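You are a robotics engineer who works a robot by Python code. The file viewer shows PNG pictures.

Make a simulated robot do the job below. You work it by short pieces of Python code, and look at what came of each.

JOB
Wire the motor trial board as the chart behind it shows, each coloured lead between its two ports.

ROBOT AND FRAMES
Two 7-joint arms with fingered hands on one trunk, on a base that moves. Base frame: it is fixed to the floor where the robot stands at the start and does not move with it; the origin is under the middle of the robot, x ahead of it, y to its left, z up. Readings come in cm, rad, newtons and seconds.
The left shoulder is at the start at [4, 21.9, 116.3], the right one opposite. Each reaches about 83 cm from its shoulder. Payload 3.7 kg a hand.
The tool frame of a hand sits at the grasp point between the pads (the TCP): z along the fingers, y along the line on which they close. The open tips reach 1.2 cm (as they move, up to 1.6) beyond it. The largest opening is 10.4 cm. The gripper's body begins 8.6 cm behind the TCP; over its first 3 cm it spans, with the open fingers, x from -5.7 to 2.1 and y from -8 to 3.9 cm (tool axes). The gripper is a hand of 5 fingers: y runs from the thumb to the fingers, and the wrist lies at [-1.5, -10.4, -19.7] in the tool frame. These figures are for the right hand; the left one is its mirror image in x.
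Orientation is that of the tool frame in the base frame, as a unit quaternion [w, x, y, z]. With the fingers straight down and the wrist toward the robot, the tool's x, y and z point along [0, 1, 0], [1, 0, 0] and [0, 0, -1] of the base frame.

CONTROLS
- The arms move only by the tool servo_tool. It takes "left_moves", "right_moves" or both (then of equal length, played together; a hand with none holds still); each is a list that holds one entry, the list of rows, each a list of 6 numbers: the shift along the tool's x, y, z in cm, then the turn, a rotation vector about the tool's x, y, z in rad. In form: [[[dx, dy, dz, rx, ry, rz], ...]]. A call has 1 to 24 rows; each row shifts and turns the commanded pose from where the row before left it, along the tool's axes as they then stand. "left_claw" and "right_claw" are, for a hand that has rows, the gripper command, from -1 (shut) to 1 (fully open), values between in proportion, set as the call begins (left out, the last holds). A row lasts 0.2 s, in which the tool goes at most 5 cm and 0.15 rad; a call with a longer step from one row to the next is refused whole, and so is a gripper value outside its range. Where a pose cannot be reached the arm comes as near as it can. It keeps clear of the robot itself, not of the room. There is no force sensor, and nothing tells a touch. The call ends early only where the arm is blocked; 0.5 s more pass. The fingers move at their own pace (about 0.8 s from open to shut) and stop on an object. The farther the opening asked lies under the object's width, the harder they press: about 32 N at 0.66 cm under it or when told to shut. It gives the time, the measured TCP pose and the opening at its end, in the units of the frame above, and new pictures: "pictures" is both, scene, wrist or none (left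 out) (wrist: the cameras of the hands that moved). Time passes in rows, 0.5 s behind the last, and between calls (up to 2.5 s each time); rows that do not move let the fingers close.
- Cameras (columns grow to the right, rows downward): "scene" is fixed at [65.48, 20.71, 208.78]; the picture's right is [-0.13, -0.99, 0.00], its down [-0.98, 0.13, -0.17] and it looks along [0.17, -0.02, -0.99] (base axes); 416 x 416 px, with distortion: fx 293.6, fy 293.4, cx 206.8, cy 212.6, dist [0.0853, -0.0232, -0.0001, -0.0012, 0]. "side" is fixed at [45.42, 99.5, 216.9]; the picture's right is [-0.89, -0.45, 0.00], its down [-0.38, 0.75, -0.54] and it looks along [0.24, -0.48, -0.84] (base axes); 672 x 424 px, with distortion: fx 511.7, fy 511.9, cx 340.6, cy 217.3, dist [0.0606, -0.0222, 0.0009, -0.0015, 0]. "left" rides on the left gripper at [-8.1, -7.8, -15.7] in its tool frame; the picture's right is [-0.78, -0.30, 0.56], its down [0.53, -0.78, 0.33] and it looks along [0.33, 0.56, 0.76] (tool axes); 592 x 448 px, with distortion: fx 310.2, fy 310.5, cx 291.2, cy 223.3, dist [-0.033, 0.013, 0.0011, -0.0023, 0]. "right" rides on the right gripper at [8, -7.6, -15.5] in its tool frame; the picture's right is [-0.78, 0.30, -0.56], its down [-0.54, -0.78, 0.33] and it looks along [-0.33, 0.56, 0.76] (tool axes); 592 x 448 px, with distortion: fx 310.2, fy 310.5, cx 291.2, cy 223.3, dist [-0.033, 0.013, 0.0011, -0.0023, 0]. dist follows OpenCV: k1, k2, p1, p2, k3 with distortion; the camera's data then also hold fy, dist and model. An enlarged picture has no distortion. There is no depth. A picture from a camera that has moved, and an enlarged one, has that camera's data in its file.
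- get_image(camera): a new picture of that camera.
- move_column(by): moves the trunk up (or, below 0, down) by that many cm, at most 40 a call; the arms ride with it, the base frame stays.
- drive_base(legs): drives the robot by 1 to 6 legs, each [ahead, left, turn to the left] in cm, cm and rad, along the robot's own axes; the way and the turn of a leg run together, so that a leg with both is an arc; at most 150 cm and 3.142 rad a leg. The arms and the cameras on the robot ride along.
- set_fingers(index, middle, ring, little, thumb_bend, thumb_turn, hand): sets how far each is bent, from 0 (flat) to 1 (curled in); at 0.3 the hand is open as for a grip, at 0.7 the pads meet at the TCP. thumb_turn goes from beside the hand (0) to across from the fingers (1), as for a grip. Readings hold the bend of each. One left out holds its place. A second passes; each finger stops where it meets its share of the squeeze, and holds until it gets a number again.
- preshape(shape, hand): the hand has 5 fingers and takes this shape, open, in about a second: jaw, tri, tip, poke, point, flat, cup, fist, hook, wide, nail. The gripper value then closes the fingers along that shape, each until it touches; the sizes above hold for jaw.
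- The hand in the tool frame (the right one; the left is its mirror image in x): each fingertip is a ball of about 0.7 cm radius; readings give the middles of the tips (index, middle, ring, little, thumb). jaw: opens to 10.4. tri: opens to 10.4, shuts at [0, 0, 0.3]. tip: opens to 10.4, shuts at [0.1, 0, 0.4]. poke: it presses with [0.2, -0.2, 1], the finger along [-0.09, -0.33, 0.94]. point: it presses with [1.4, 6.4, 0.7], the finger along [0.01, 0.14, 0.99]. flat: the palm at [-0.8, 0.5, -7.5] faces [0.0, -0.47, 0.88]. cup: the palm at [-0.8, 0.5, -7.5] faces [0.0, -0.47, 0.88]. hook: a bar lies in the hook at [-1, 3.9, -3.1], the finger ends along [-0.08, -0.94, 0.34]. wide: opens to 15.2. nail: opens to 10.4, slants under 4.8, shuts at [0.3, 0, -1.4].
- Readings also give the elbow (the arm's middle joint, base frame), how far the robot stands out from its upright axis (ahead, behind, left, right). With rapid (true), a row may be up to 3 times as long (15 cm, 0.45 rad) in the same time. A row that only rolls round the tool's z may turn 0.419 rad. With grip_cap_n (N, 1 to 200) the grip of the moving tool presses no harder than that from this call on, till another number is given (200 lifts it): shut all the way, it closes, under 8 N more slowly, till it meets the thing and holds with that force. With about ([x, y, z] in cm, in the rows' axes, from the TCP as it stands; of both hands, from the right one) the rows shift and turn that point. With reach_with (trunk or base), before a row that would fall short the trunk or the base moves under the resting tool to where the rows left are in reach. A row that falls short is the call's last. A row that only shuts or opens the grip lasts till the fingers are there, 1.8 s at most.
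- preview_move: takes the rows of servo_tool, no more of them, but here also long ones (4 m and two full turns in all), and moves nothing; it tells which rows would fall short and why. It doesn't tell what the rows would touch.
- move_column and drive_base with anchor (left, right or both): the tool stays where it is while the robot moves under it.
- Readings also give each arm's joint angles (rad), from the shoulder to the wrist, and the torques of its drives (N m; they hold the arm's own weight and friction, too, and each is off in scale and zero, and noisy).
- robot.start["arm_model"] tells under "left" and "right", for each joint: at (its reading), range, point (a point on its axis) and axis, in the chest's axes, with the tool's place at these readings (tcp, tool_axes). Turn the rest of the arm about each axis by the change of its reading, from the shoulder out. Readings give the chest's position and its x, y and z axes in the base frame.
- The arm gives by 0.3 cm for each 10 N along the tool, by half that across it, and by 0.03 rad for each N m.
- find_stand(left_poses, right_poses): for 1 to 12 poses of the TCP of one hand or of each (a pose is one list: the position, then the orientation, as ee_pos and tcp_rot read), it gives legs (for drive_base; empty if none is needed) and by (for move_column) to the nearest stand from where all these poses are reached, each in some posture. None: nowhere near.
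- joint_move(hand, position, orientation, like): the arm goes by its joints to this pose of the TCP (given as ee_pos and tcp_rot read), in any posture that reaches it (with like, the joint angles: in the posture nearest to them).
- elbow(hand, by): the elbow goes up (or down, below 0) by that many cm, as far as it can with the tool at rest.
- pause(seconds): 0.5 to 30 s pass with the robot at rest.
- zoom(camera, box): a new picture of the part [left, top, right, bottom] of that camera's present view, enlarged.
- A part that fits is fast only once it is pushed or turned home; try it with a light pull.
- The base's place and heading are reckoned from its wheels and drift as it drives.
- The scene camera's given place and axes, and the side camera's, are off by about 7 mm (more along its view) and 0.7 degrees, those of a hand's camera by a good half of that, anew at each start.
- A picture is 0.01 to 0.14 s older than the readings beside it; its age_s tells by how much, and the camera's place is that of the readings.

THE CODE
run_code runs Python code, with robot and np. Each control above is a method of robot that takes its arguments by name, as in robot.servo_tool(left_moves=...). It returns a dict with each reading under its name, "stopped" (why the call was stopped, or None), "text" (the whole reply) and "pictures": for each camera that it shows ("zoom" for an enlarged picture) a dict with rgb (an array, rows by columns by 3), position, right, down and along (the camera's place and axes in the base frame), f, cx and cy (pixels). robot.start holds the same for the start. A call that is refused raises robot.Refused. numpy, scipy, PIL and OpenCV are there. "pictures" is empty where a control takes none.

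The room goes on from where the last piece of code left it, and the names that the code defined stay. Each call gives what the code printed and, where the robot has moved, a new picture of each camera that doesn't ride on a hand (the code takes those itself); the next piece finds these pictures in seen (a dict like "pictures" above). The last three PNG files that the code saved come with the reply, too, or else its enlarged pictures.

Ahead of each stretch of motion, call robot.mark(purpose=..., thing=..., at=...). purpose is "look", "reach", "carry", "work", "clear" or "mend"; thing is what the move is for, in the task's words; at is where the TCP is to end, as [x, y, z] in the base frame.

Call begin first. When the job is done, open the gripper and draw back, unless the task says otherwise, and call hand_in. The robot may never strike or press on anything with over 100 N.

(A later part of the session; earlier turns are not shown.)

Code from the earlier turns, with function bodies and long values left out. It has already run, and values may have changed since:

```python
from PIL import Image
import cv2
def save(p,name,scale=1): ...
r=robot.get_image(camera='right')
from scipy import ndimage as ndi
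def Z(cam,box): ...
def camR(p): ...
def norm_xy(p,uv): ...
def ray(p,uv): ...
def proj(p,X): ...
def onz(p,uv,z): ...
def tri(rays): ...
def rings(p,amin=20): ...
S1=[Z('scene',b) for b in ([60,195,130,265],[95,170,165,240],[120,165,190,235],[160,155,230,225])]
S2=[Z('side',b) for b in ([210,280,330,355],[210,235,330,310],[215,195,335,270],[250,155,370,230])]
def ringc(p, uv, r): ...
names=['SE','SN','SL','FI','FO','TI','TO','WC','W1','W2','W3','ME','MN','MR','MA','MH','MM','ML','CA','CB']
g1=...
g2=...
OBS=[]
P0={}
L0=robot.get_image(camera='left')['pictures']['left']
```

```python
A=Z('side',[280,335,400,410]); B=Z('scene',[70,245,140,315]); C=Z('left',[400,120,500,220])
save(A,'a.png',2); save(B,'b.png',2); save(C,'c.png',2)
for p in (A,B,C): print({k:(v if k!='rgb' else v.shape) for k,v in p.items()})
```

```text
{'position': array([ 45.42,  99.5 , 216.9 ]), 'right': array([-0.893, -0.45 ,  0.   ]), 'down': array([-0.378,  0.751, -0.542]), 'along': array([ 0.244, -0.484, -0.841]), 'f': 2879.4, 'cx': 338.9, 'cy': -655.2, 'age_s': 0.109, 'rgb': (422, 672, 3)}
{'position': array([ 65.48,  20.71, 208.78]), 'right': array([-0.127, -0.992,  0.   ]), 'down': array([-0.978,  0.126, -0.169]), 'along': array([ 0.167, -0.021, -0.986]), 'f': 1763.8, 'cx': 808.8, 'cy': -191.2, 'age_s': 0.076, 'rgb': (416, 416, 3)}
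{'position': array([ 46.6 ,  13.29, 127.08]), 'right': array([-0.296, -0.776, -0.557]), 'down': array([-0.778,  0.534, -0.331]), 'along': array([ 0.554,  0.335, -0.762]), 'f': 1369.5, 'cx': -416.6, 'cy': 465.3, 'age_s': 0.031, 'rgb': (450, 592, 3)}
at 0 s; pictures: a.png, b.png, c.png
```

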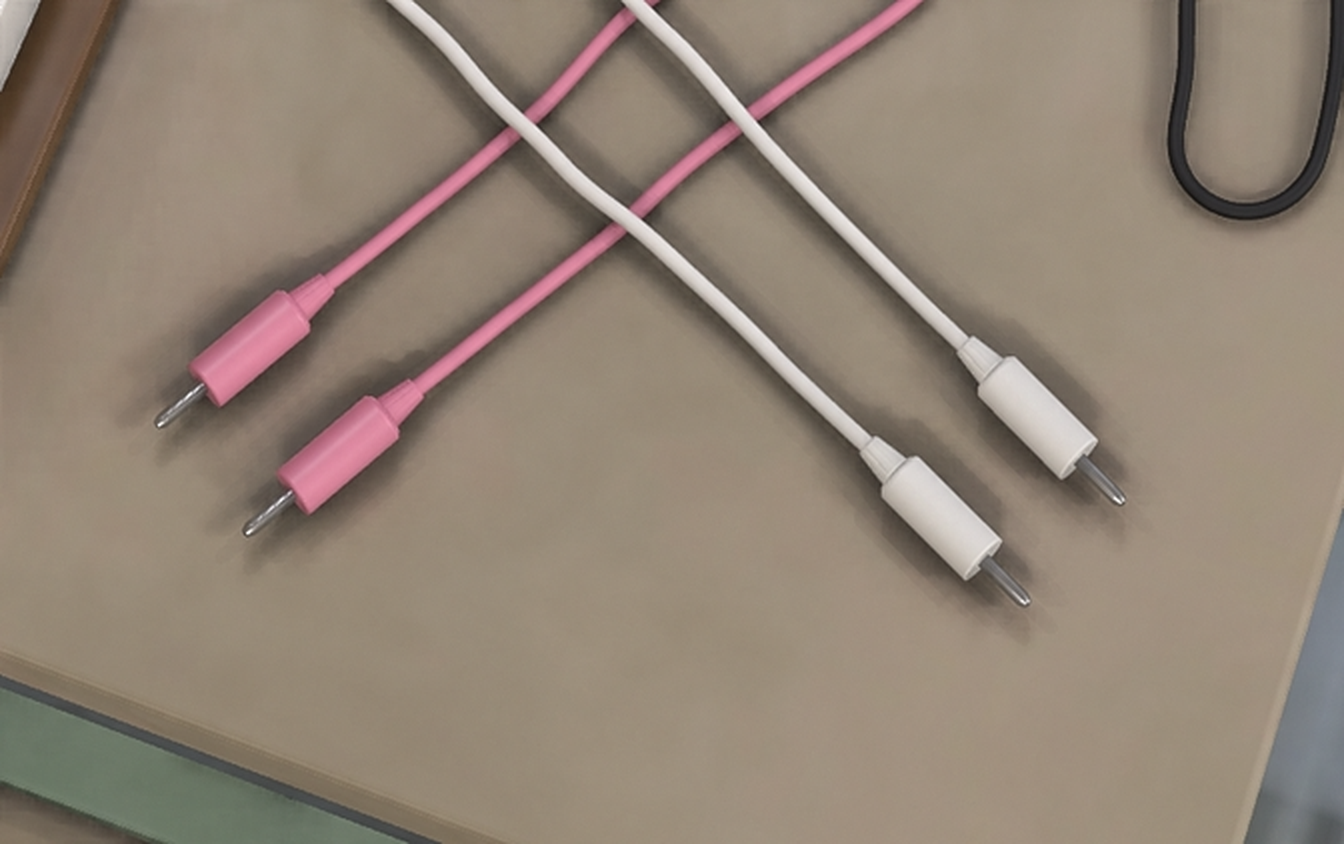

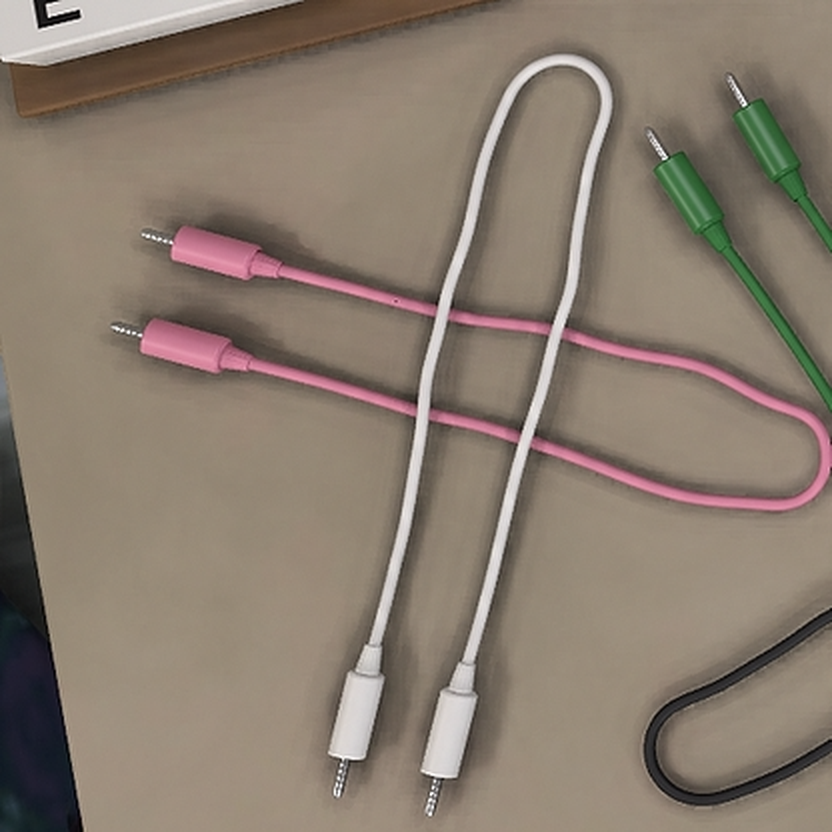

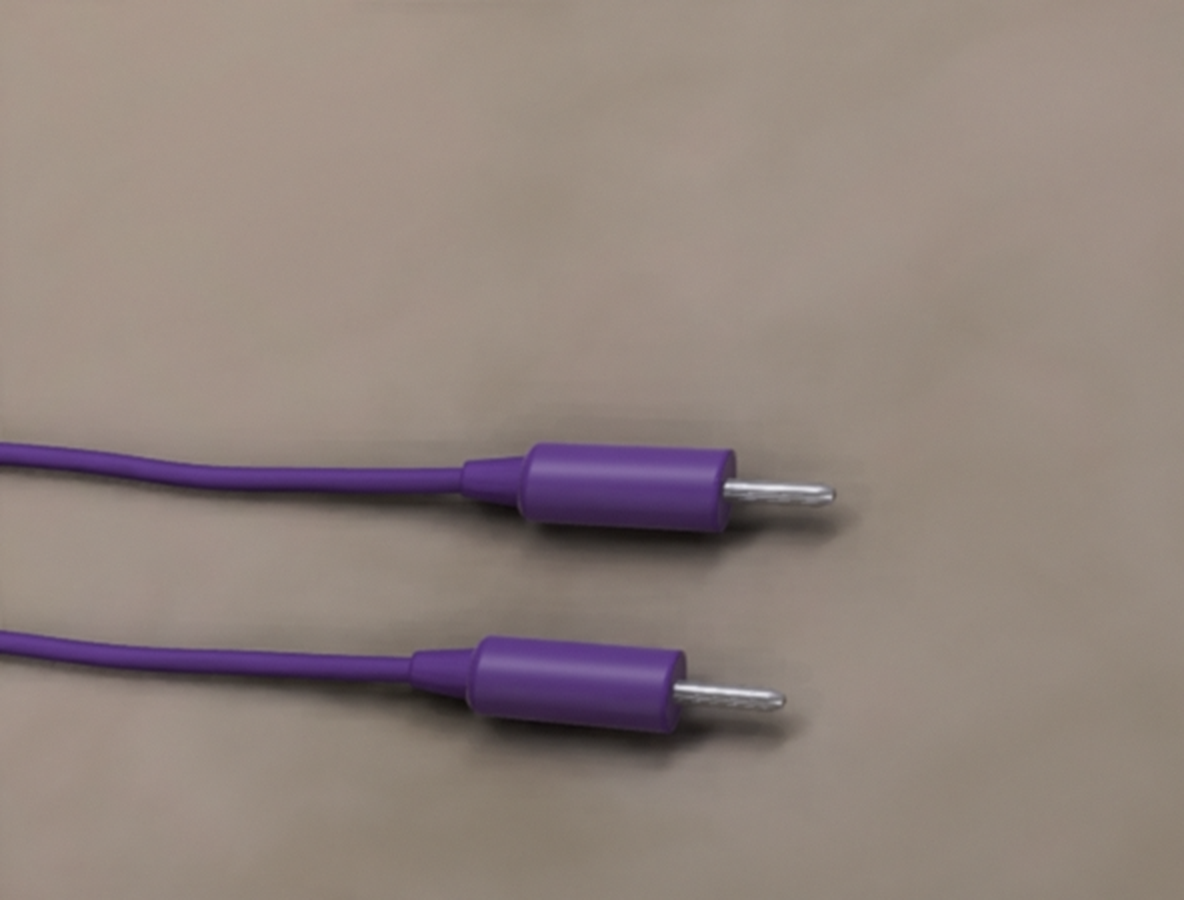

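```python
def crop(cam,X,half_cm,full=None):
    # zoom about world point(s) X, so that about half_cm is seen on each side
    p=full if full is not None else FULL[cam]
    uv=proj(p,X); d=(np.array(X)-p['position'])@camR(p)[:,2]
    h=max(half_cm*p['f']/d,4); H,W=p['rgb'].shape[:2]
    h=max(h,H/12)
    b=[uv[0]-h,uv[1]-h,uv[0]+h,uv[1]+h]
    b=[max(0,b[0]),max(0,b[1]),min(W,b[2]),min(H,b[3])]
    return Z(cam,b)
FULL={c:robot.get_image(camera=c)['pictures'][c] for c in ('scene','side','left','right')}
st0=robot.start
for n in ['WC','W1','W2','W3','CA','CB','ML','MM']:
    p=crop('left',P0[n],5); uv=proj(p,P0[n]); r=0.75*p['f']/np.linalg.norm(P0[n]-p['position'])
    rs=np.array(rings(p)); k=np.argmin(np.hypot(*(rs[:,:2]-uv).T)); c=ringc(p,rs[k,:2],rs[k,2]/2)
    print(n,uv,rs[k],c); OBS.append(('left',p,n,c))
# rough plug places from scene picture
sc=FULL['scene']
for nm,uv in dict(tab1=(77,333),tab2=(416,249),tab3=(250,290),tab4=(52,170),brd1=(70,254),brd2=(231,214),chartL=(0,127),chartR=(190,85)).items():
    print(nm,onz(sc,uv,85))
print(tri([ray(A,(159/2,425/2)),ray(B,(142/2,234/2))]),tri([ray(A,(1123/2,502/2)),ray(B,(430/2,815/2))]),tri([ray(A,(1028/2,603/2)),ray(B,(338/2,797/2))]))
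print(tri([ray(A,(1079/2,458/2)),ray(B,(438/2,772/2))]),tri([ray(A,(997/2,372/2)),ray(B,(459/2,692/2))]),tri([ray(A,(965/2,346/2)),ray(B,(467/2,662/2))]))
print(tri([ray(sc,(0,127)),ray(FULL['side'],(112,216))]),tri([ray(sc,(190,85)),ray(FULL['side'],(235,50))]))
save(FULL['scene'],'a.png',3); save(FULL['side'],'b.png',2)
```

```text
WC [295.977 227.651] [267.236 224.079  51.257  33.04 ] [267.204 224.093]
W1 [294.678 225.815] [262.092 221.779  52.786  34.349] [262.064 221.792]
W2 [293.809 226.388] [257.386 221.85   55.203  35.337] [257.351 221.811]
W3 [294.733 226.36 ] [253.881 221.045  57.08   35.824] [253.884 221.035]
CA [294.805 227.111] [264.09  223.772  47.107  26.221] [263.983 223.694]
CB [296.515 227.087] [261.992 222.593  48.001  26.655] [261.824 222.775]
ML [294.795 228.033] [272.365 226.034  42.879  23.516] [272.382 226.068]
MM [294.879 227.157] [275.848 225.783  41.34   22.85 ] [275.826 225.833]
tab1 [45.662 74.196 85.   ]
tab2 [ 60.803 -64.212  85.   ]
tab3 [52.544  4.652 85.   ]
tab4 [113.268  81.353  85.   ]
brd1 [76.515 75.793 85.   ]
brd2 [84.545  7.835 85.   ]
chartL [135.026 101.69   85.   ]
chartR [145.831  18.055  85.   ]
(array([72.128, 71.087, 86.168]), [np.float64(0.6836470713235326), np.float64(0.6836470713235069)]) (array([51.885, 62.724, 85.972]), [np.float64(0.7800786365125897), np.float64(0.7800786365125868)]) (array([52.854, 65.719, 86.009]), [np.float64(0.7786436504090286), np.float64(0.7786436504090272)])
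(array([53.204, 62.317, 86.076]), [np.float64(0.7442759539276422), np.float64(0.7442759539276566)]) (array([55.683, 61.414, 86.135]), [np.float64(0.7327980887643079), np.float64(0.7327980887643115)]) (array([56.603, 61.146, 85.929]), [np.float64(0.7332998213519937), np.float64(0.7332998213519962)])
(array([108.784,  70.715, 132.78 ]), [np.float64(0.5356389752307191), np.float64(0.5356389752307174)]) (array([114.904,  19.083, 132.7  ]), [np.float64(0.03165621530586514), np.float64(0.03165621530592803)])
at 0 s; pictures: a.png, b.png
```

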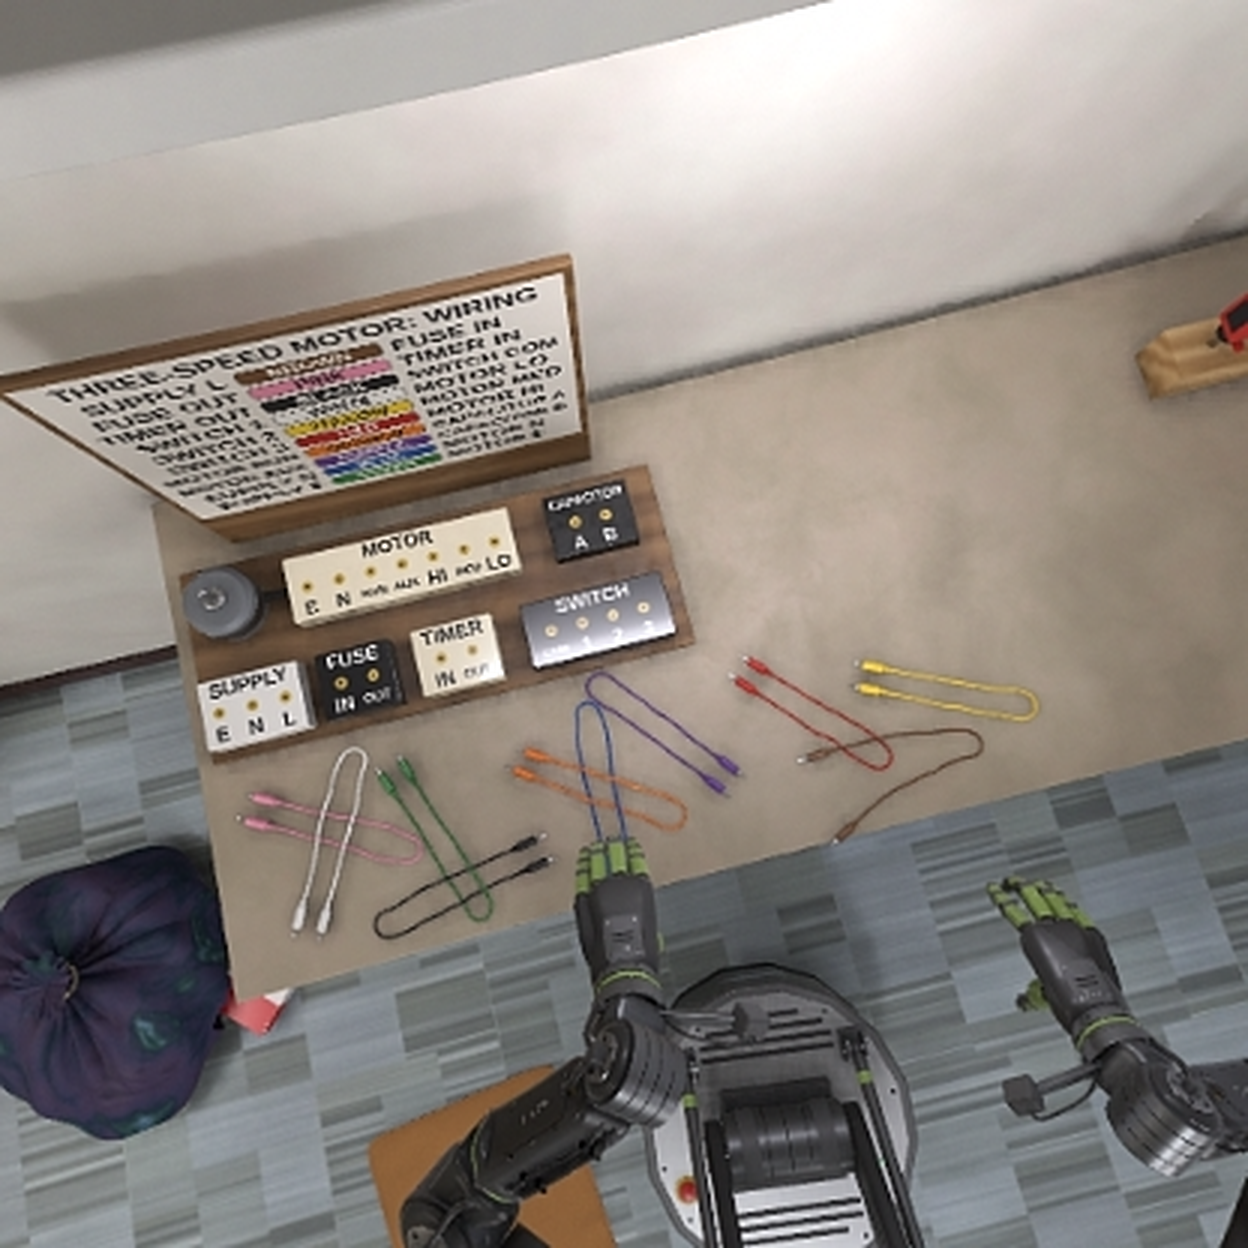

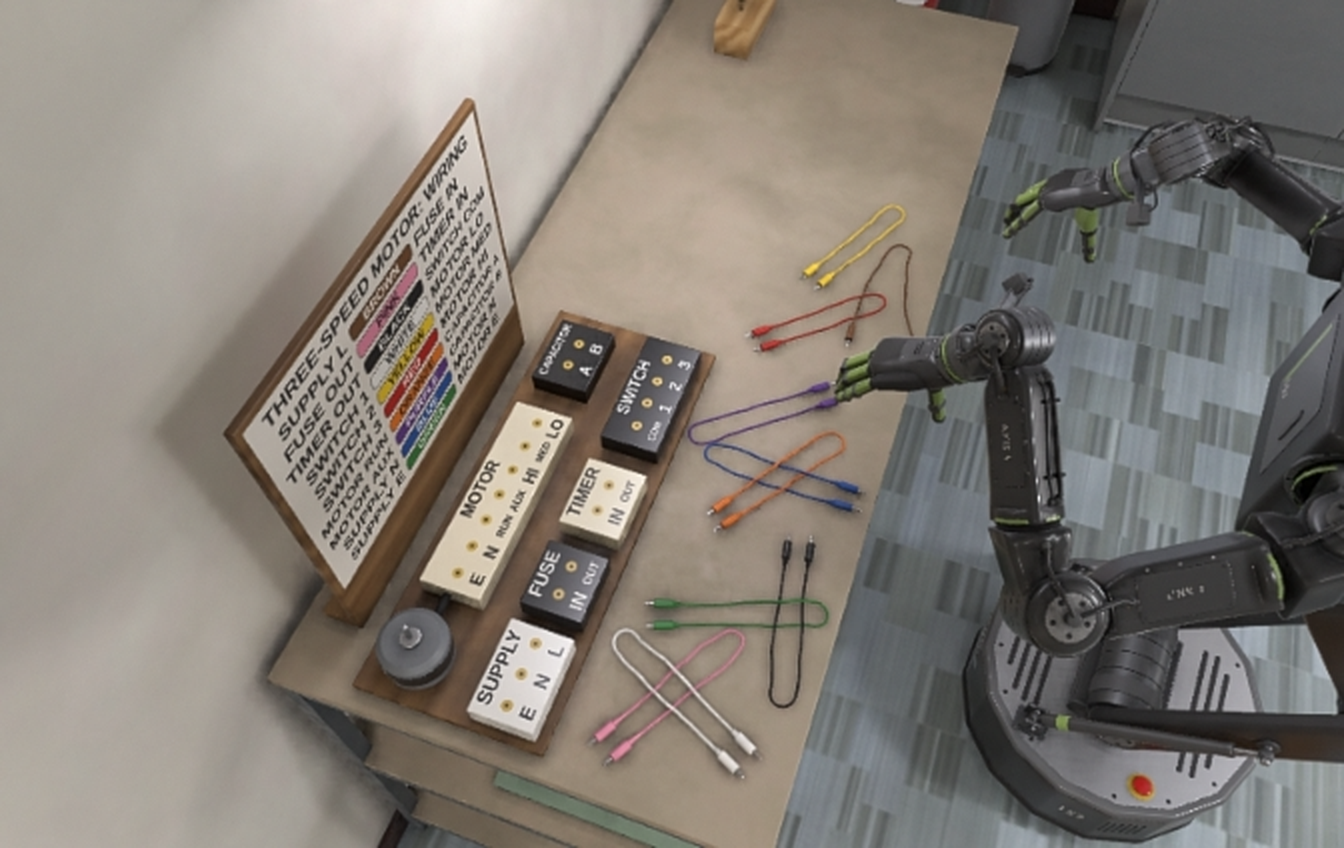

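```python
sd=FULL['side']
for z in (0,30,45,60,75,90):
    pts=[onz(sc,uv,z) for uv in ((123,381),(180,355),(205,416),(135,416))]
    print(z,np.array(pts)[:,:2].round(0).tolist(),proj(sd,pts).round(0).tolist())
save(Z('scene',[60,290,320,416]),'a.png',2.5); save(Z('side',[470,270,672,424]),'b.png',2)
for uv in ((256,321),(305,380),(215,390)): print(onz(sc,uv,25),onz(sc,uv,10))
print(onz(sc,(87,344),20),onz(sc,(87,344),0),onz(sc,(75,330),30),onz(sc,(40,379),30))
```

```text
0 [[-1.0, 83.0], [9.0, 46.0], [-27.0, 34.0], [-21.0, 77.0]] [[483.0, 578.0], [488.0, 454.0], [592.0, 472.0], [548.0, 592.0]]
30 [[9.0, 74.0], [17.0, 42.0], [-14.0, 32.0], [-9.0, 69.0]] [[484.0, 531.0], [489.0, 417.0], [589.0, 434.0], [546.0, 544.0]]
45 [[14.0, 70.0], [21.0, 40.0], [-7.0, 31.0], [-3.0, 65.0]] [[485.0, 504.0], [489.0, 396.0], [587.0, 412.0], [545.0, 516.0]]
60 [[18.0, 65.0], [25.0, 38.0], [-1.0, 30.0], [4.0, 61.0]] [[486.0, 473.0], [490.0, 372.0], [584.0, 387.0], [544.0, 484.0]]
75 [[23.0, 61.0], [29.0, 37.0], [6.0, 29.0], [10.0, 57.0]] [[487.0, 438.0], [491.0, 344.0], [582.0, 358.0], [543.0, 448.0]]
90 [[28.0, 56.0], [33.0, 35.0], [13.0, 28.0], [16.0, 53.0]] [[488.0, 398.0], [492.0, 312.0], [579.0, 324.0], [541.0, 407.0]]
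[28.498 -3.857 25.   ] [25.48  -5.863 10.   ]
[ -5.33  -26.024  25.   ] [-11.109 -29.838  10.   ]
[-4.347 24.962 25.   ] [-10.046  25.309  10.   ]
[28.328 96.757 20.   ] [ 24.392 104.814   0.   ] [38.603 99.    30.   ] [ 16.52  117.975  30.   ]
at 0 s; pictures: a.png, b.png
```

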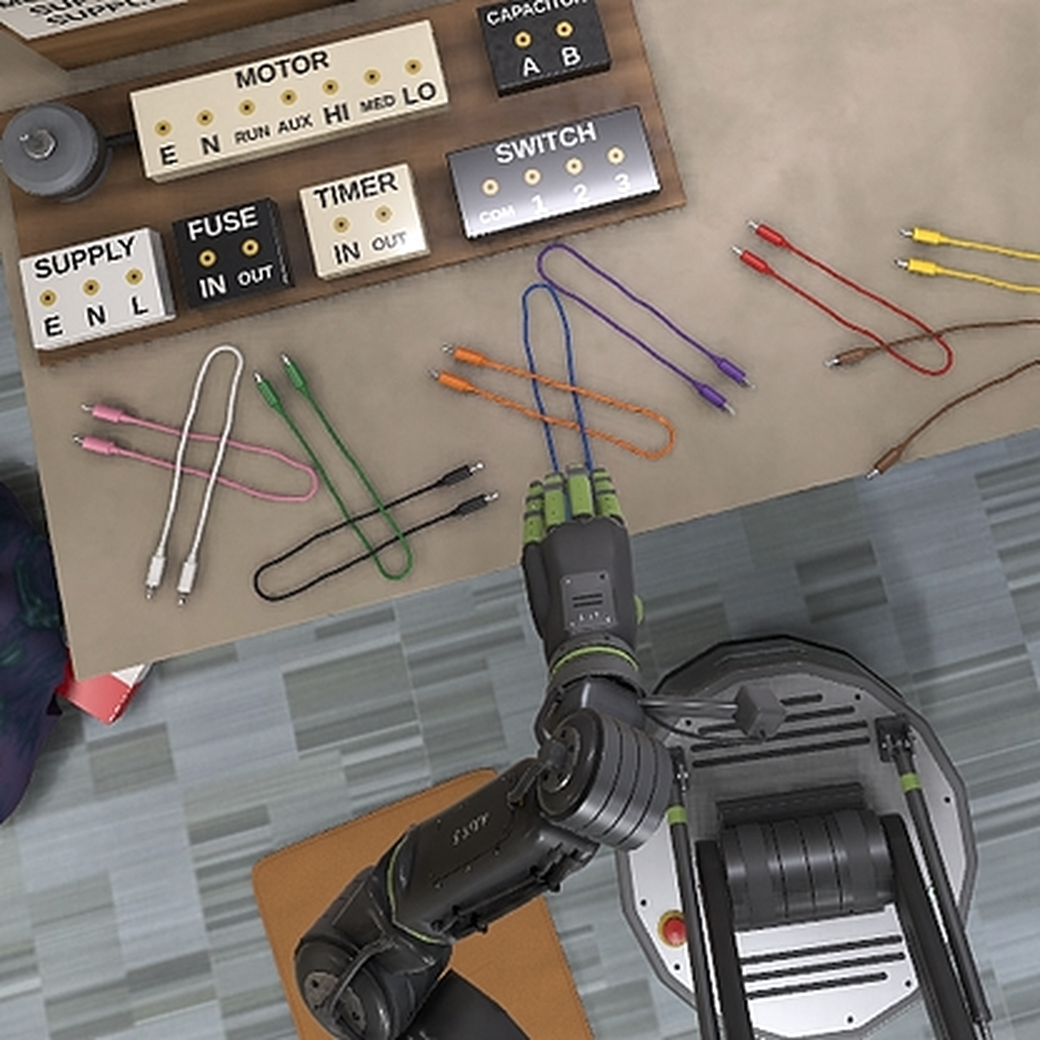

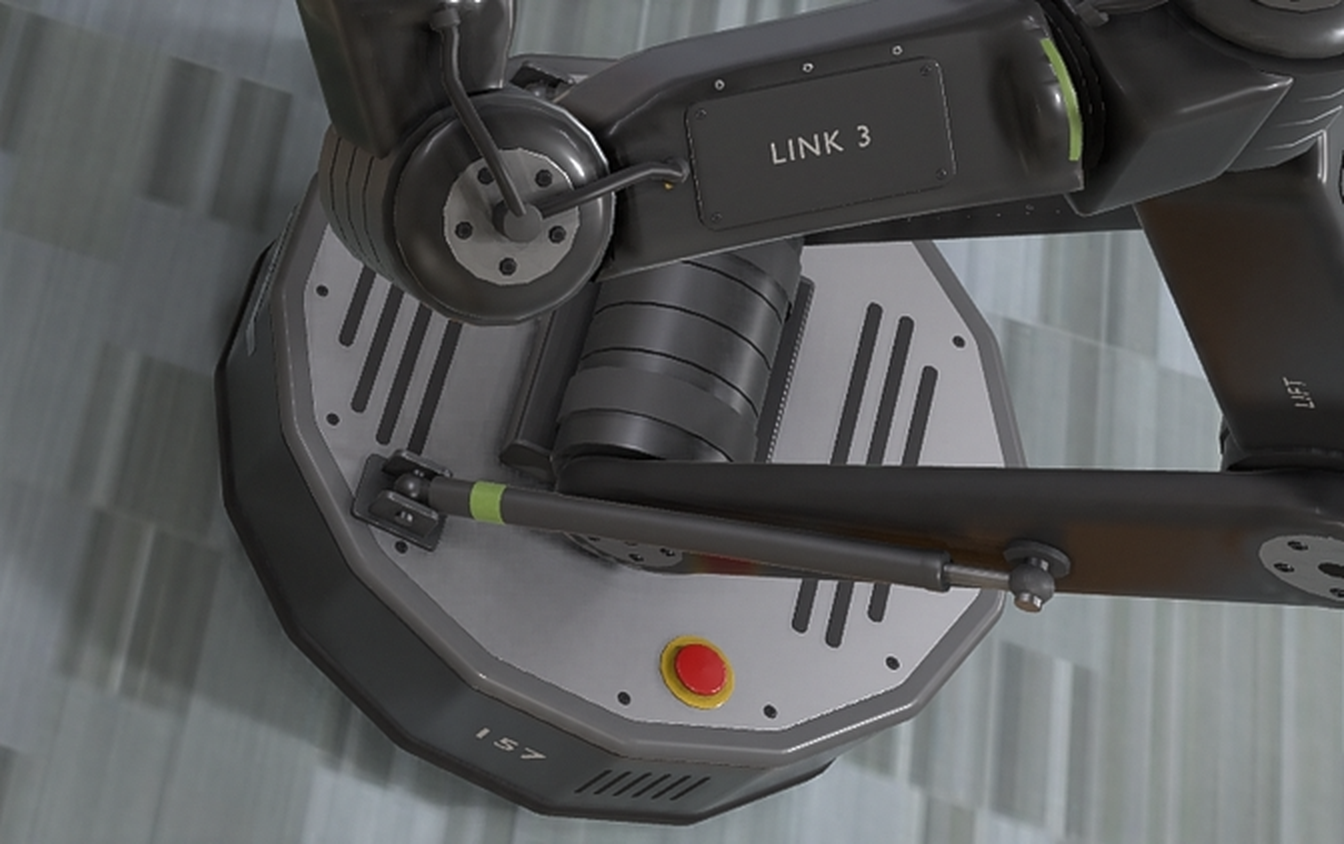

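```python
save(Z('scene',[110,340,215,416]),'a.png',2); save(Z('right',[0,100,400,400]),'b.png',2); save(Z('left',[250,230,592,448]),'c.png',2)
```

```text
at 0 s; pictures: a.png, b.png, c.png
```

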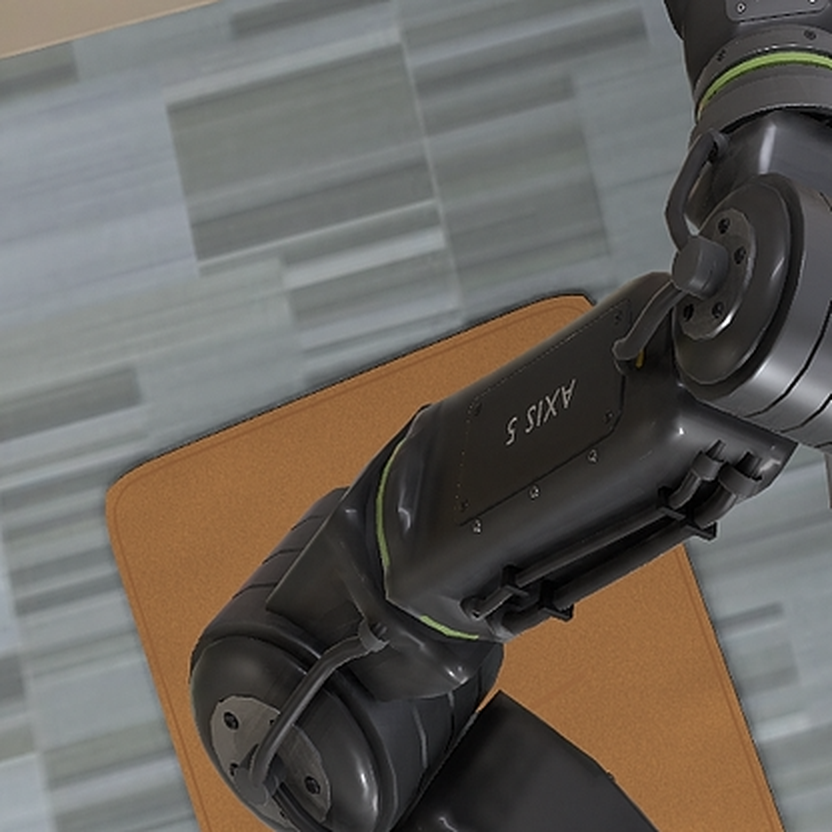

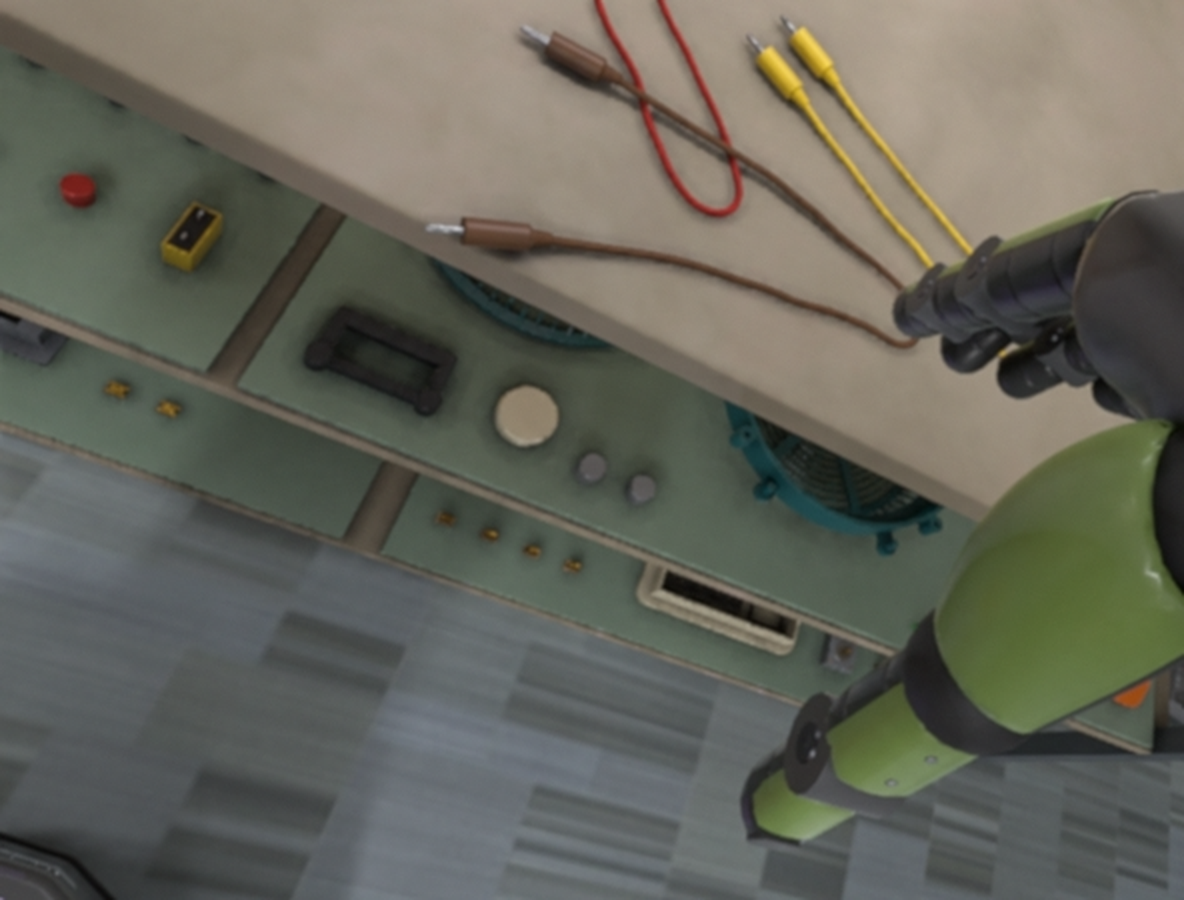

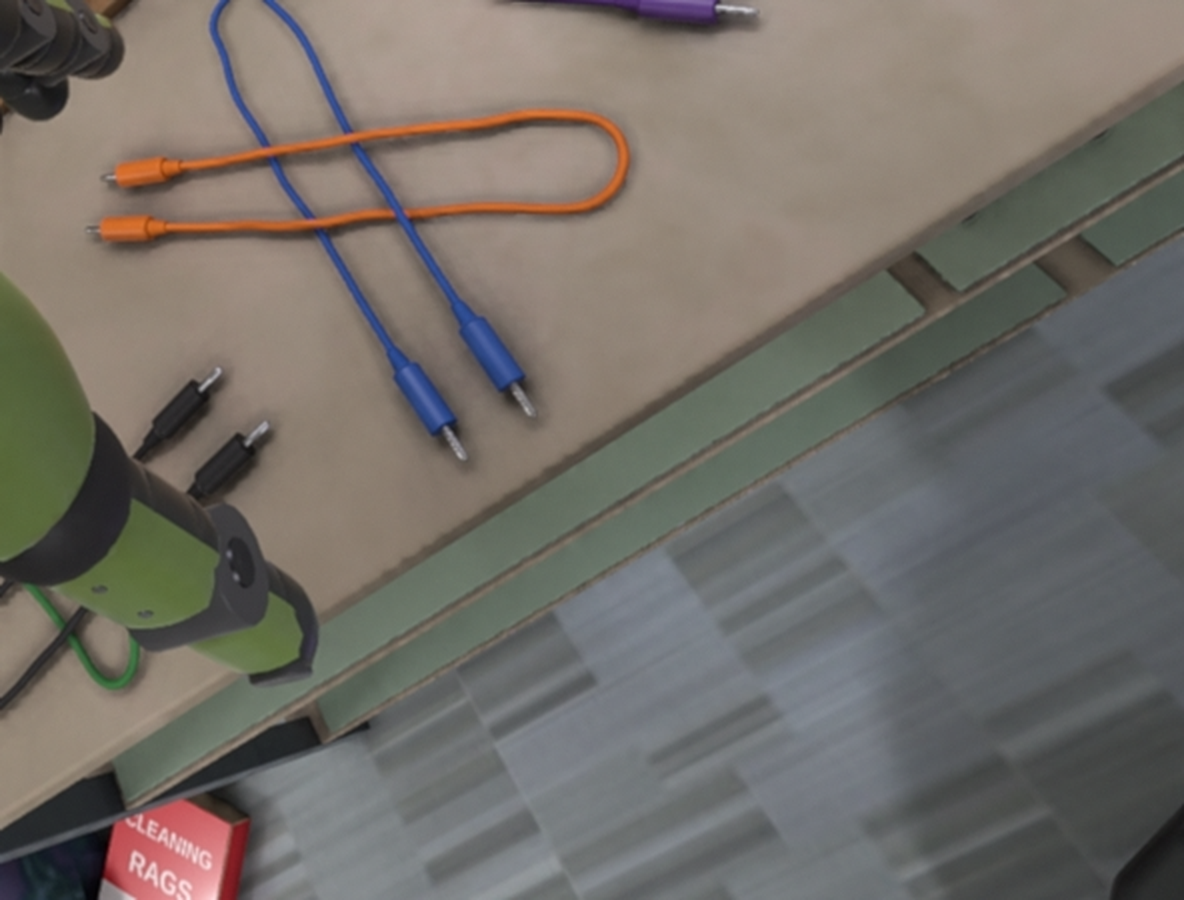

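```python
open('vis.py','w').write('''
import numpy as np, cv2
from scipy import ndimage as ndi
from scipy.optimize import least_squares
DIM=dict(rb=0.70,Lb=3.0,Lp=1.55,rp=0.2,r1=0.43,r2=0.33,Lc=1.0,ch=0.15)
def unit(v):
    v=np.array(v,float); return v/np.linalg.norm(v)
def camR(p):
    M=np.array([p['right'],p['down'],p['along']]).T
    u,s,vt=np.linalg.svd(M); return u@vt
def pj(p,X):
    R=p['R'] if 'R' in p else camR(p)
    c=(np.atleast_2d(X)-p['position'])@R
    return np.c_[p['f']*c[:,0]/c[:,2]+p['cx'],p['f']*c[:,1]/c[:,2]+p['cy']]
def parts(D):
    return {'body':[(0,D['rb']-0.03),(-0.04,D['rb']),(-D['Lb']+D['ch'],D['rb']),(-D['Lb'],D['rb']-D['ch'])],
            'boot':[(-D['Lb'],D['r1']),(-D['Lb']-D['Lc'],D['r2'])],
            'pin':[(0,D['rp']),(D['Lp']-0.2,D['rp']),(D['Lp']-0.06,D['rp']*0.65),(D['Lp'],0.03)]}
def frame(p,F,a):
    n=unit(np.cross(a,p['position']-F)); return n,np.cross(a,n)
TH=np.arange(48)*2*np.pi/48
def hulls(p,F,a,D):
    n,m=frame(p,F,a); out={}
    for k,pr in parts(D).items():
        L=np.array([(i,t) for i in range(len(pr)) for t in TH]); pr=np.array(pr); i=L[:,0].astype(int)
        X=F+pr[i,0,None]*a+pr[i,1,None]*(np.cos(L[:,1,None])*n+np.sin(L[:,1,None])*m)
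        uv=pj(p,X); h=cv2.convexHull(uv.astype(np.float32),returnPoints=False).ravel()
        out[k]=(uv[h],L[h])
    return out
def samples(p,F,a,D,step):
    H=hulls(p,F,a,D); S=[]
    for k,(uv,L) in H.items():
        c=uv.mean(0); acc=0
        for j in range(len(uv)):
            j2=(j+1)%len(uv); e=uv[j2]-uv[j]; l=np.linalg.norm(e)
            if l<1e-6: continue
            nn=np.array([e[1],-e[0]])/l
            if nn@(uv[j]-c)<0: nn=-nn
            t=step-acc
            while t<l:
                q=uv[j]+e*t/l; ok=True
                for k2,(u2,_) in H.items():
                    if k2!=k and cv2.pointPolygonTest(u2.astype(np.float32),(float(q[0]),float(q[1])),True)>-1.0: ok=False
                # the cable leaves the boot's end
                if k=='boot' and L[j][0]==1 and L[j2][0]==1: ok=False
                if ok: S.append((k,L[j],L[j2],t/l,q,nn))
                t+=step
            acc=(acc+l)%step
    return S
def spts(p,F,a,D,S):
    n,m=frame(p,F,a); P=parts(D)
    A=np.array([P[s[0]][int(s[1][0])]+(s[1][1],)+P[s[0]][int(s[2][0])]+(s[2][1],s[3]) for s in S])
    f=lambda s,r,t:F+s[:,None]*a+r[:,None]*(np.cos(t)[:,None]*n+np.sin(t)[:,None]*m)
    return pj(p,f(A[:,0],A[:,1],A[:,2])*(1-A[:,6:7])+f(A[:,3],A[:,4],A[:,5])*A[:,6:7])
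def colmask(rgb,col):
    hsv=cv2.cvtColor(np.clip(rgb,0,255).astype(np.uint8),cv2.COLOR_RGB2HSV).astype(float); h,s,v=hsv[...,0]*2,hsv[...,1]/255,hsv[...,2]
    dh=lambda c:np.abs((h-c+180)%360-180)
    return {'red':(dh(358)<12)&(s>.5)&(v>50),'orange':(dh(22)<10)&(s>.6)&(v>90),'yellow':(dh(49)<10)&(s>.55)&(v>80),
     'green':(dh(127)<22)&(s>.33)&(v>30),'blue':(dh(219)<14)&(s>.45)&(v>40),'purple':(dh(273)<18)&(s>.35)&(v>40),
     'pink':(dh(342)<16)&(s>.25)&(s<.65)&(v>85),'brown':(dh(20)<13)&(s>.36)&(s<.75)&(v>35)&(v<185),
     'white':(s<.17)&(v>125),'black':(v<75)&(s<.35)}[col]
def search(p,S,col,w,thr=4):
    if 'sm' not in p: p['sm']=cv2.GaussianBlur(p['rgb'].astype(np.float32),(0,0),max(0.7,p.get('blur',0.7)))
    im=p['sm']; Q=np.array([s[4] for s in S]); N=np.array([s[5] for s in S])
    g=max(2,int(round(2*p.get('blur',0.7)))); t=np.arange(-w-g-2,w+g+2.01,0.5)
    XY=Q[:,None]+t[None,:,None]*N[:,None]
    pr=cv2.remap(im,XY[...,0].astype(np.float32),XY[...,1].astype(np.float32),cv2.INTER_LINEAR,borderMode=cv2.BORDER_REPLICATE)
    G=np.zeros(pr.shape[:2]); G[:,1:-1]=np.linalg.norm(pr[:,2:]-pr[:,:-2],axis=2)
    M=colmask(pr,col); k=2*g+1
    ins=np.roll(M,k,1); outs=np.roll(M,-k,1); ispin=np.array([s[0]=='pin' for s in S])
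    sat=(pr.max(2)-pr.min(2))/(pr.max(2)+1)
    pinok=np.roll(sat<.2,3,1)
    ok=np.where(ispin[:,None],pinok,ins&(~outs|(col in('black','white','brown'))))&(np.abs(t)<=w)[None]
    loc=(G>=np.roll(G,1,1))&(G>=np.roll(G,-1,1))
    sc=G*ok*loc*np.exp(-0.5*(t/(0.8*w))**2)[None]
    j=sc.argmax(1); i=np.arange(len(S)); good=(G[i,j]>thr)&(sc[i,j]>0)
    j=np.clip(j,1,len(t)-2); d=(G[i,j-1]-G[i,j+1])/(2*(G[i,j-1]-2*G[i,j]+G[i,j+1])-1e-9)
    E=Q+(t[j]+0.5*np.clip(d,-1,1))[:,None]*N
    Hh,Ww=im.shape[:2]; good&=(E[:,0]>3)&(E[:,0]<Ww-4)&(E[:,1]>3)&(E[:,1]<Hh-4)
    if 'ign' in p: good&=~p['ign'][np.clip(E[:,1].astype(int),0,Hh-1),np.clip(E[:,0].astype(int),0,Ww-1)]
    return E,good
def fitplug(pics,F,a,col,prior=None,wins=(0.45,0.3,0.18,0.1,0.07),D=None,dims=(),usepin=True,sig=None):
    D=dict(D or DIM); F=np.array(F,float); a=unit(a)
    for p in pics: p['R']=camR(p)
    for wc in wins:
        dat=[]
        for p in pics:
            ppc=p['f']/((F-p['position'])@p['R'][:,2]); S=samples(p,F,a,D,max(1.5,0.1*ppc))
            if not usepin: S=[s for s in S if s[0]!='pin']
            E,g=search(p,S,col,max(2,wc*ppc)); p['E']=E[g]
            S=[s for s,k in zip(S,g) if k]
            if len(S)>3: dat.append((p,S,E[g],np.array([s[5] for s in S]),max(1.0,0.03*ppc)*p.get('sg',1),np.array([0.5 if s[0]=='pin' else 1 for s in S]),ppc))
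        u=unit(np.cross(a,[0.3,0.5,0.8])); v=np.cross(a,u)
        def un(x):
            D2=dict(D)
            for i,k in enumerate(dims): D2[k]=D[k]+x[5+i]
            return F+x[:3],unit(a+x[3]*u+x[4]*v),D2
        def res(x):
            F2,a2,D2=un(x); r=[]
            for p,S,E,N,s,wt,ppc in dat:
                e=((spts(p,F2,a2,D2,S)-E)*N).sum(1)/s; c=max(1,wc*ppc/s/3)
                r.append(wt*np.sign(e)*c*np.sqrt(np.log1p((e/c)**2))*0.6)
            r.append(x*0.3)
            if prior is not None: r.append(np.array(prior(F2,a2)))
            return np.concatenate(r)
        o=least_squares(res,np.zeros(5+len(dims)),method='lm',max_nfev=60,diff_step=None); F,a,D=un(o.x)
    info=dict(n=[len(d[1]) for d in dat],rms=[float(np.round(np.median(np.abs(((spts(d[0],F,a,D,d[1])-d[2])*d[3]).sum(1)))/d[6],3)) for d in dat],sd=np.sqrt(np.diag(np.linalg.inv(o.jac.T@o.jac))),D=D,dat=dat)
    return F,a,info
def overlay(p,F,a,size=400,half=4.0,D=None,pts=(),ctr=None):
    D=D or DIM; R=camR(p); ppc=p['f']/((F-p['position'])@R[:,2]); c=pj(p,F-1.2*a if ctr is None else ctr)[0]; s=size/(2*half*ppc)
    M=np.array([[s,0,size/2-s*c[0]],[0,s,size/2-s*c[1]]]); im=cv2.warpAffine(p['rgb'].astype(np.uint8),M,(size,size),flags=cv2.INTER_CUBIC)
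    T=lambda uv:(np.atleast_2d(uv)*s+M[:,2])
    for k,(uv,L) in hulls(p,F,a,D).items(): cv2.polylines(im,[(T(uv)*16).astype(np.int32)],True,(0,255,255),1,cv2.LINE_AA,4)
    for e in p.get('E',[]): cv2.circle(im,tuple((T(e)[0]*16).astype(int)),16,(255,0,0) ,-1,cv2.LINE_AA,4)
    for X in pts: cv2.drawMarker(im,tuple(T(pj(p,X))[0].round().astype(int)),(255,0,255),cv2.MARKER_CROSS,10,1)
    return im
''')
import importlib,sys; sys.path.insert(0,'.'); import vis; importlib.reload(vis)
from vis import unit,pj,fitplug,overlay,DIM
# rough: (tip px, boot px) in the 3x scene picture
clk={'pink':[((248,795),(281,803)),((238,818),(272,827))],'white':[((295,936),(303,902)),((320,940),(329,905))],'green':[((378,771),(395,799)),((398,757),(414,785))],
'black':[((546,836),(515,851)),((555,859),(523,873))],'orange':[((519,750),(550,759)),((509,769),(540,779))],'purple':[((744,776),(719,756)),((729,797),(704,776))],
'red':[((745,657),(770,676)),((732,675),(758,694))],'yellow':[((854,663),(888,668)),((851,686),(884,693))],'brown':[((799,761),(832,749)),((834,844),(858,821))]}
PL={}
for c,l in clk.items():
    for i,(t,b) in enumerate(l):
        T=onz(sc,np.array(t)/3-1/3,85.8); Bt=onz(sc,np.array(b)/3-1/3,85.8); a=unit(T-Bt); PL[c,i]=(T-1.55*a,a)
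for i,(t,b) in enumerate([((863,512),(828,504)),((865,492),(831,484))]):
    T=onz(sd,np.array(t)/2-.25,85.8); Bt=onz(sd,np.array(b)/2-.25,85.8); a=unit(T-Bt); PL['blue',i]=(T-1.55*a,a)
for k,(F,a) in PL.items(): print(k,F,np.degrees(np.arctan2(a[1],a[0])).round())
zr=Z('right',[0,100,400,400]); zl=Z('left',[250,230,592,448])
print('shelves',tri([ray(zr,(225/2,378/2)),ray(zl,(938/2,305/2))]),tri([ray(zr,(365/2,548/2)),ray(zl,(1088/2,280/2))]))
p=crop('left',PL['purple',0][0],5); p['blur']=1.2
F,a=PL['purple',0]; ims=[overlay(p,F,a)]
F,a,inf=fitplug([p],onz(p,(715*0+pj(p,F)[0]),85.8),a,'purple',prior=lambda F,a:[(F[2]-85.8)/0.01,a[2]/0.01],wins=(1,.7,.45,.3,.18,.1,.07),dims=('rb','Lb','Lp','r1','r2'))
print(F,a,inf['D'],inf['n'],inf['rms']); ims.append(overlay(p,F,a,D=inf['D']))
Image.fromarray(np.hstack(ims)).save('a.png')
```

```text
('pink', 0) [70.928 69.359 85.8  ] 69.0
('pink', 1) [68.038 70.807 85.8  ] 67.0
('white', 0) [53.942 65.151 85.8  ] 163.0
('white', 1) [52.966 61.94  85.8  ] 162.0
('green', 0) [70.952 52.736 85.8  ] 26.0
('green', 1) [72.466 49.943 85.8  ] 24.0
('black', 0) [60.196 33.115 85.8  ] -72.0
('black', 1) [57.103 32.258 85.8  ] -74.0
('orange', 0) [72.033 32.637 85.8  ] 67.0
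('orange', 1) [69.593 34.289 85.8  ] 65.0
('purple', 0) [66.297  4.815 85.8  ] -136.0
('purple', 1) [63.775  7.261 85.8  ] -137.0
('red', 0) [80.421 -0.009 85.8  ] 45.0
('red', 1) [78.148  2.161 85.8  ] 46.0
('yellow', 0) [ 78.329 -15.391  85.8  ] 74.0
('yellow', 1) [ 75.089 -14.389  85.8  ] 71.0
('brown', 0) [66.596 -5.581 85.8  ] 103.0
('brown', 1) [55.634 -8.163 85.8  ] 125.0
('blue', 0) [55.492 24.366 85.8  ] -168.0
('blue', 1) [56.444 21.097 85.8  ] -169.0
shelves (array([58.444,  3.22 , 45.897]), [np.float64(0.4561273709915007), np.float64(0.45612737099150275)]) (array([ 60.584, -11.711,   7.744]), [np.float64(0.2680761197434274), np.float64(0.2680761197434175)])
[67.414  5.818 85.8  ] [-0.692 -0.722  0.   ] {'rb': np.float64(0.5987205692588643), 'Lb': np.float64(1.842253705866474), 'Lp': np.float64(-17.455285296199172), 'rp': 0.2, 'r1': np.float64(0.626299265547468), 'r2': np.float64(0.3011787809921441), 'Lc': 1.0, 'ch': 0.15} [59] [0.002]
at 0 s; pictures: a.png
```

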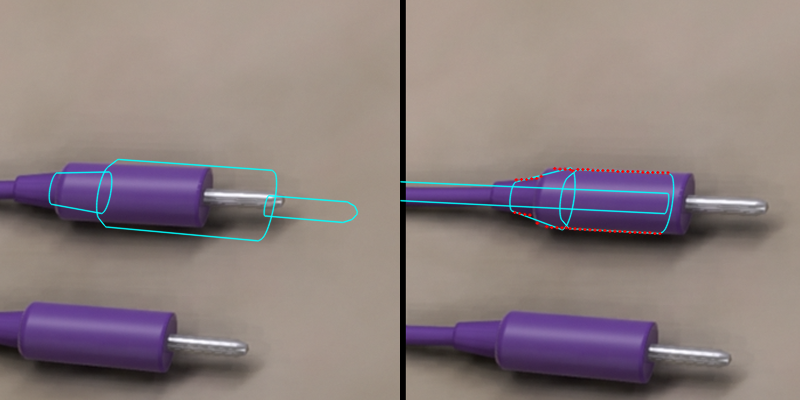

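```python
open('vis.py','a').write('''
def coarse(p,F,a,col,rng=1.5,dang=20,D=None):
    D=D or DIM; p['R']=camR(p); F=np.array(F,float); th0=np.arctan2(a[1],a[0]); best=None; res=0.06
    m=colmask(cv2.GaussianBlur(p['rgb'].astype(np.float32),(0,0),0.8),col).astype(np.float32)
    s=np.arange(-D['Lb']-D['Lc']-0.3,0.6,res); t=np.arange(-1.1,1.101,res); SS,TT=np.meshgrid(s,t)
    rad=np.where(SS>0,-1,np.where(SS>-D['Lb'],D['rb'],np.where(SS>-D['Lb']-D['Lc'],0.38,0.2)))
    T=np.where(np.abs(TT)<rad,1.,-0.7).astype(np.float32); n=int(rng/res)
    s2=s[0]+np.arange(-n,len(s)+n)*res; t2=t[0]+np.arange(-n,len(t)+n)*res; S2,T2=np.meshgrid(s2,t2)
    for th in th0+np.radians(np.arange(-dang,dang+.1,2.5)):
        aa=np.array([np.cos(th),np.sin(th),0]); b=np.array([-aa[1],aa[0],0]); F0=F-1.4*unit(a)+1.4*aa; F0[2]=F[2]
        uv=pj(p,F0+S2.reshape(-1,1)*aa+T2.reshape(-1,1)*b).astype(np.float32).reshape(S2.shape+(2,))
        w=cv2.remap(m,uv[...,0],uv[...,1],cv2.INTER_LINEAR); r=cv2.matchTemplate(w,T,cv2.TM_CCORR)
        j,i=np.unravel_index(r.argmax(),r.shape)
        if best is None or r[j,i]>best[0]: best=(r[j,i],F0+(i-n)*res*aa+(j-n)*res*b,aa)
    return best[1],best[2],best[0]/(T>0).sum()
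''')
importlib.reload(vis); from vis import unit,pj,fitplug,overlay,DIM,coarse
DIM.update(rb=0.6,Lb=2.8,Lp=1.5,rp=0.18,r1=0.38,r2=0.28,Lc=0.9,ch=0.12)
ims=[]
for cam,k in (('left',('purple',0)),('left',('blue',1)),('right',('brown',1)),('right',('red',1)),('side',('pink',1)),('scene',('green',1))):
    F,a=PL[k]; p=crop(cam,F-a,5); p['blur']=1.2 if cam in('left','right') else 0.7
    F,a,s=coarse(p,F,a,k[0],rng=1.8)
    F,a,inf=fitplug([p],F,a,k[0],prior=lambda F,a:[(F[2]-85.8)/0.01,a[2]/0.01],wins=(.3,.25,.18,.1,.07),dims=('rb','Lb','Lp','r1','r2','rp'))
    print(cam,k,round(s,2),F,a,{q:round(float(v),3) for q,v in inf['D'].items()},inf['n'],inf['rms']); ims.append(overlay(p,F,a,D=inf['D'],half=3.3))
Image.fromarray(np.vstack([np.hstack(ims[:3]),np.hstack(ims[3:])])).save('a.png')
```

```text
Traceback (most recent call last):
  File "code12", line 18, in <module>
    importlib.reload(vis); from vis import unit,pj,fitplug,overlay,DIM,coarse
    ~~~~~~~~~~~~~~~~^^^^^
ImportError: module vis not in sys.modules
at 0 s; pictures: none, as the robot has not moved
```

```python
exec(open('vis.py').read())
DIM.update(rb=0.6,Lb=2.8,Lp=1.5,rp=0.18,r1=0.38,r2=0.28,Lc=0.9,ch=0.12)
ims=[]
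for cam,k in (('left',('purple',0)),('left',('blue',1)),('right',('brown',1)),('right',('red',1)),('side',('pink',1)),('scene',('green',1))):
    F,a=PL[k]; p=crop(cam,F-a,5); p['blur']=1.2 if cam in('left','right') else 0.7
    F,a,s=coarse(p,F,a,k[0],rng=1.8)
    F,a,inf=fitplug([p],F,a,k[0],prior=lambda F,a:[(F[2]-85.8)/0.01,a[2]/0.01],wins=(.3,.25,.18,.1,.07),dims=('rb','Lb','Lp','r1','r2','rp'))
    print(cam,k,round(s,2),F,a,{q:round(float(v),3) for q,v in inf['D'].items()},inf['n'],inf['rms']); ims.append(overlay(p,F,a,D=inf['D'],half=3.3))
Image.fromarray(np.vstack([np.hstack(ims[:3]),np.hstack(ims[3:])])).save('a.png')
```

```text
left ('purple', 0) 0.9 [67.23   5.635 85.8  ] [-0.693 -0.721 -0.   ] {'rb': 0.598, 'Lb': 2.613, 'Lp': 0.69, 'rp': -0.032, 'r1': 0.397, 'r2': 0.273, 'Lc': 0.9, 'ch': 0.12} [114] [0.004]
left ('blue', 1) 0.92 [55.946 21.301 85.8  ] [-0.992 -0.124  0.   ] {'rb': 0.587, 'Lb': 2.77, 'Lp': 1.383, 'rp': 0.158, 'r1': 0.39, 'r2': 0.281, 'Lc': 0.9, 'ch': 0.12} [101] [0.004]
right ('brown', 1) 0.74 [57.049 -7.384 85.8  ] [-0.555  0.832 -0.   ] {'rb': 0.593, 'Lb': 2.491, 'Lp': 1.872, 'rp': 0.01, 'r1': 0.391, 'r2': 0.269, 'Lc': 0.9, 'ch': 0.12} [108] [0.01]
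right ('red', 1) 0.76 [79.981  2.964 85.8  ] [ 0.649  0.761 -0.   ] {'rb': 0.594, 'Lb': 2.72, 'Lp': 1.414, 'rp': 0.171, 'r1': 0.393, 'r2': 0.265, 'Lc': 0.9, 'ch': 0.12} [92] [0.005]
side ('pink', 1) 0.93 [69.443 71.094 85.8  ] [0.378 0.926 0.   ] {'rb': 0.599, 'Lb': 2.67, 'Lp': 1.366, 'rp': 0.088, 'r1': 0.385, 'r2': 0.275, 'Lc': 0.9, 'ch': 0.12} [107] [0.003]
scene ('green', 1) 0.77 [73.174 50.048 85.8  ] [ 0.907  0.42  -0.   ] {'rb': 0.601, 'Lb': 2.755, 'Lp': 1.534, 'rp': -0.019, 'r1': 0.429, 'r2': 0.297, 'Lc': 0.9, 'ch': 0.12} [103] [0.011]
at 0 s; pictures: a.png
```

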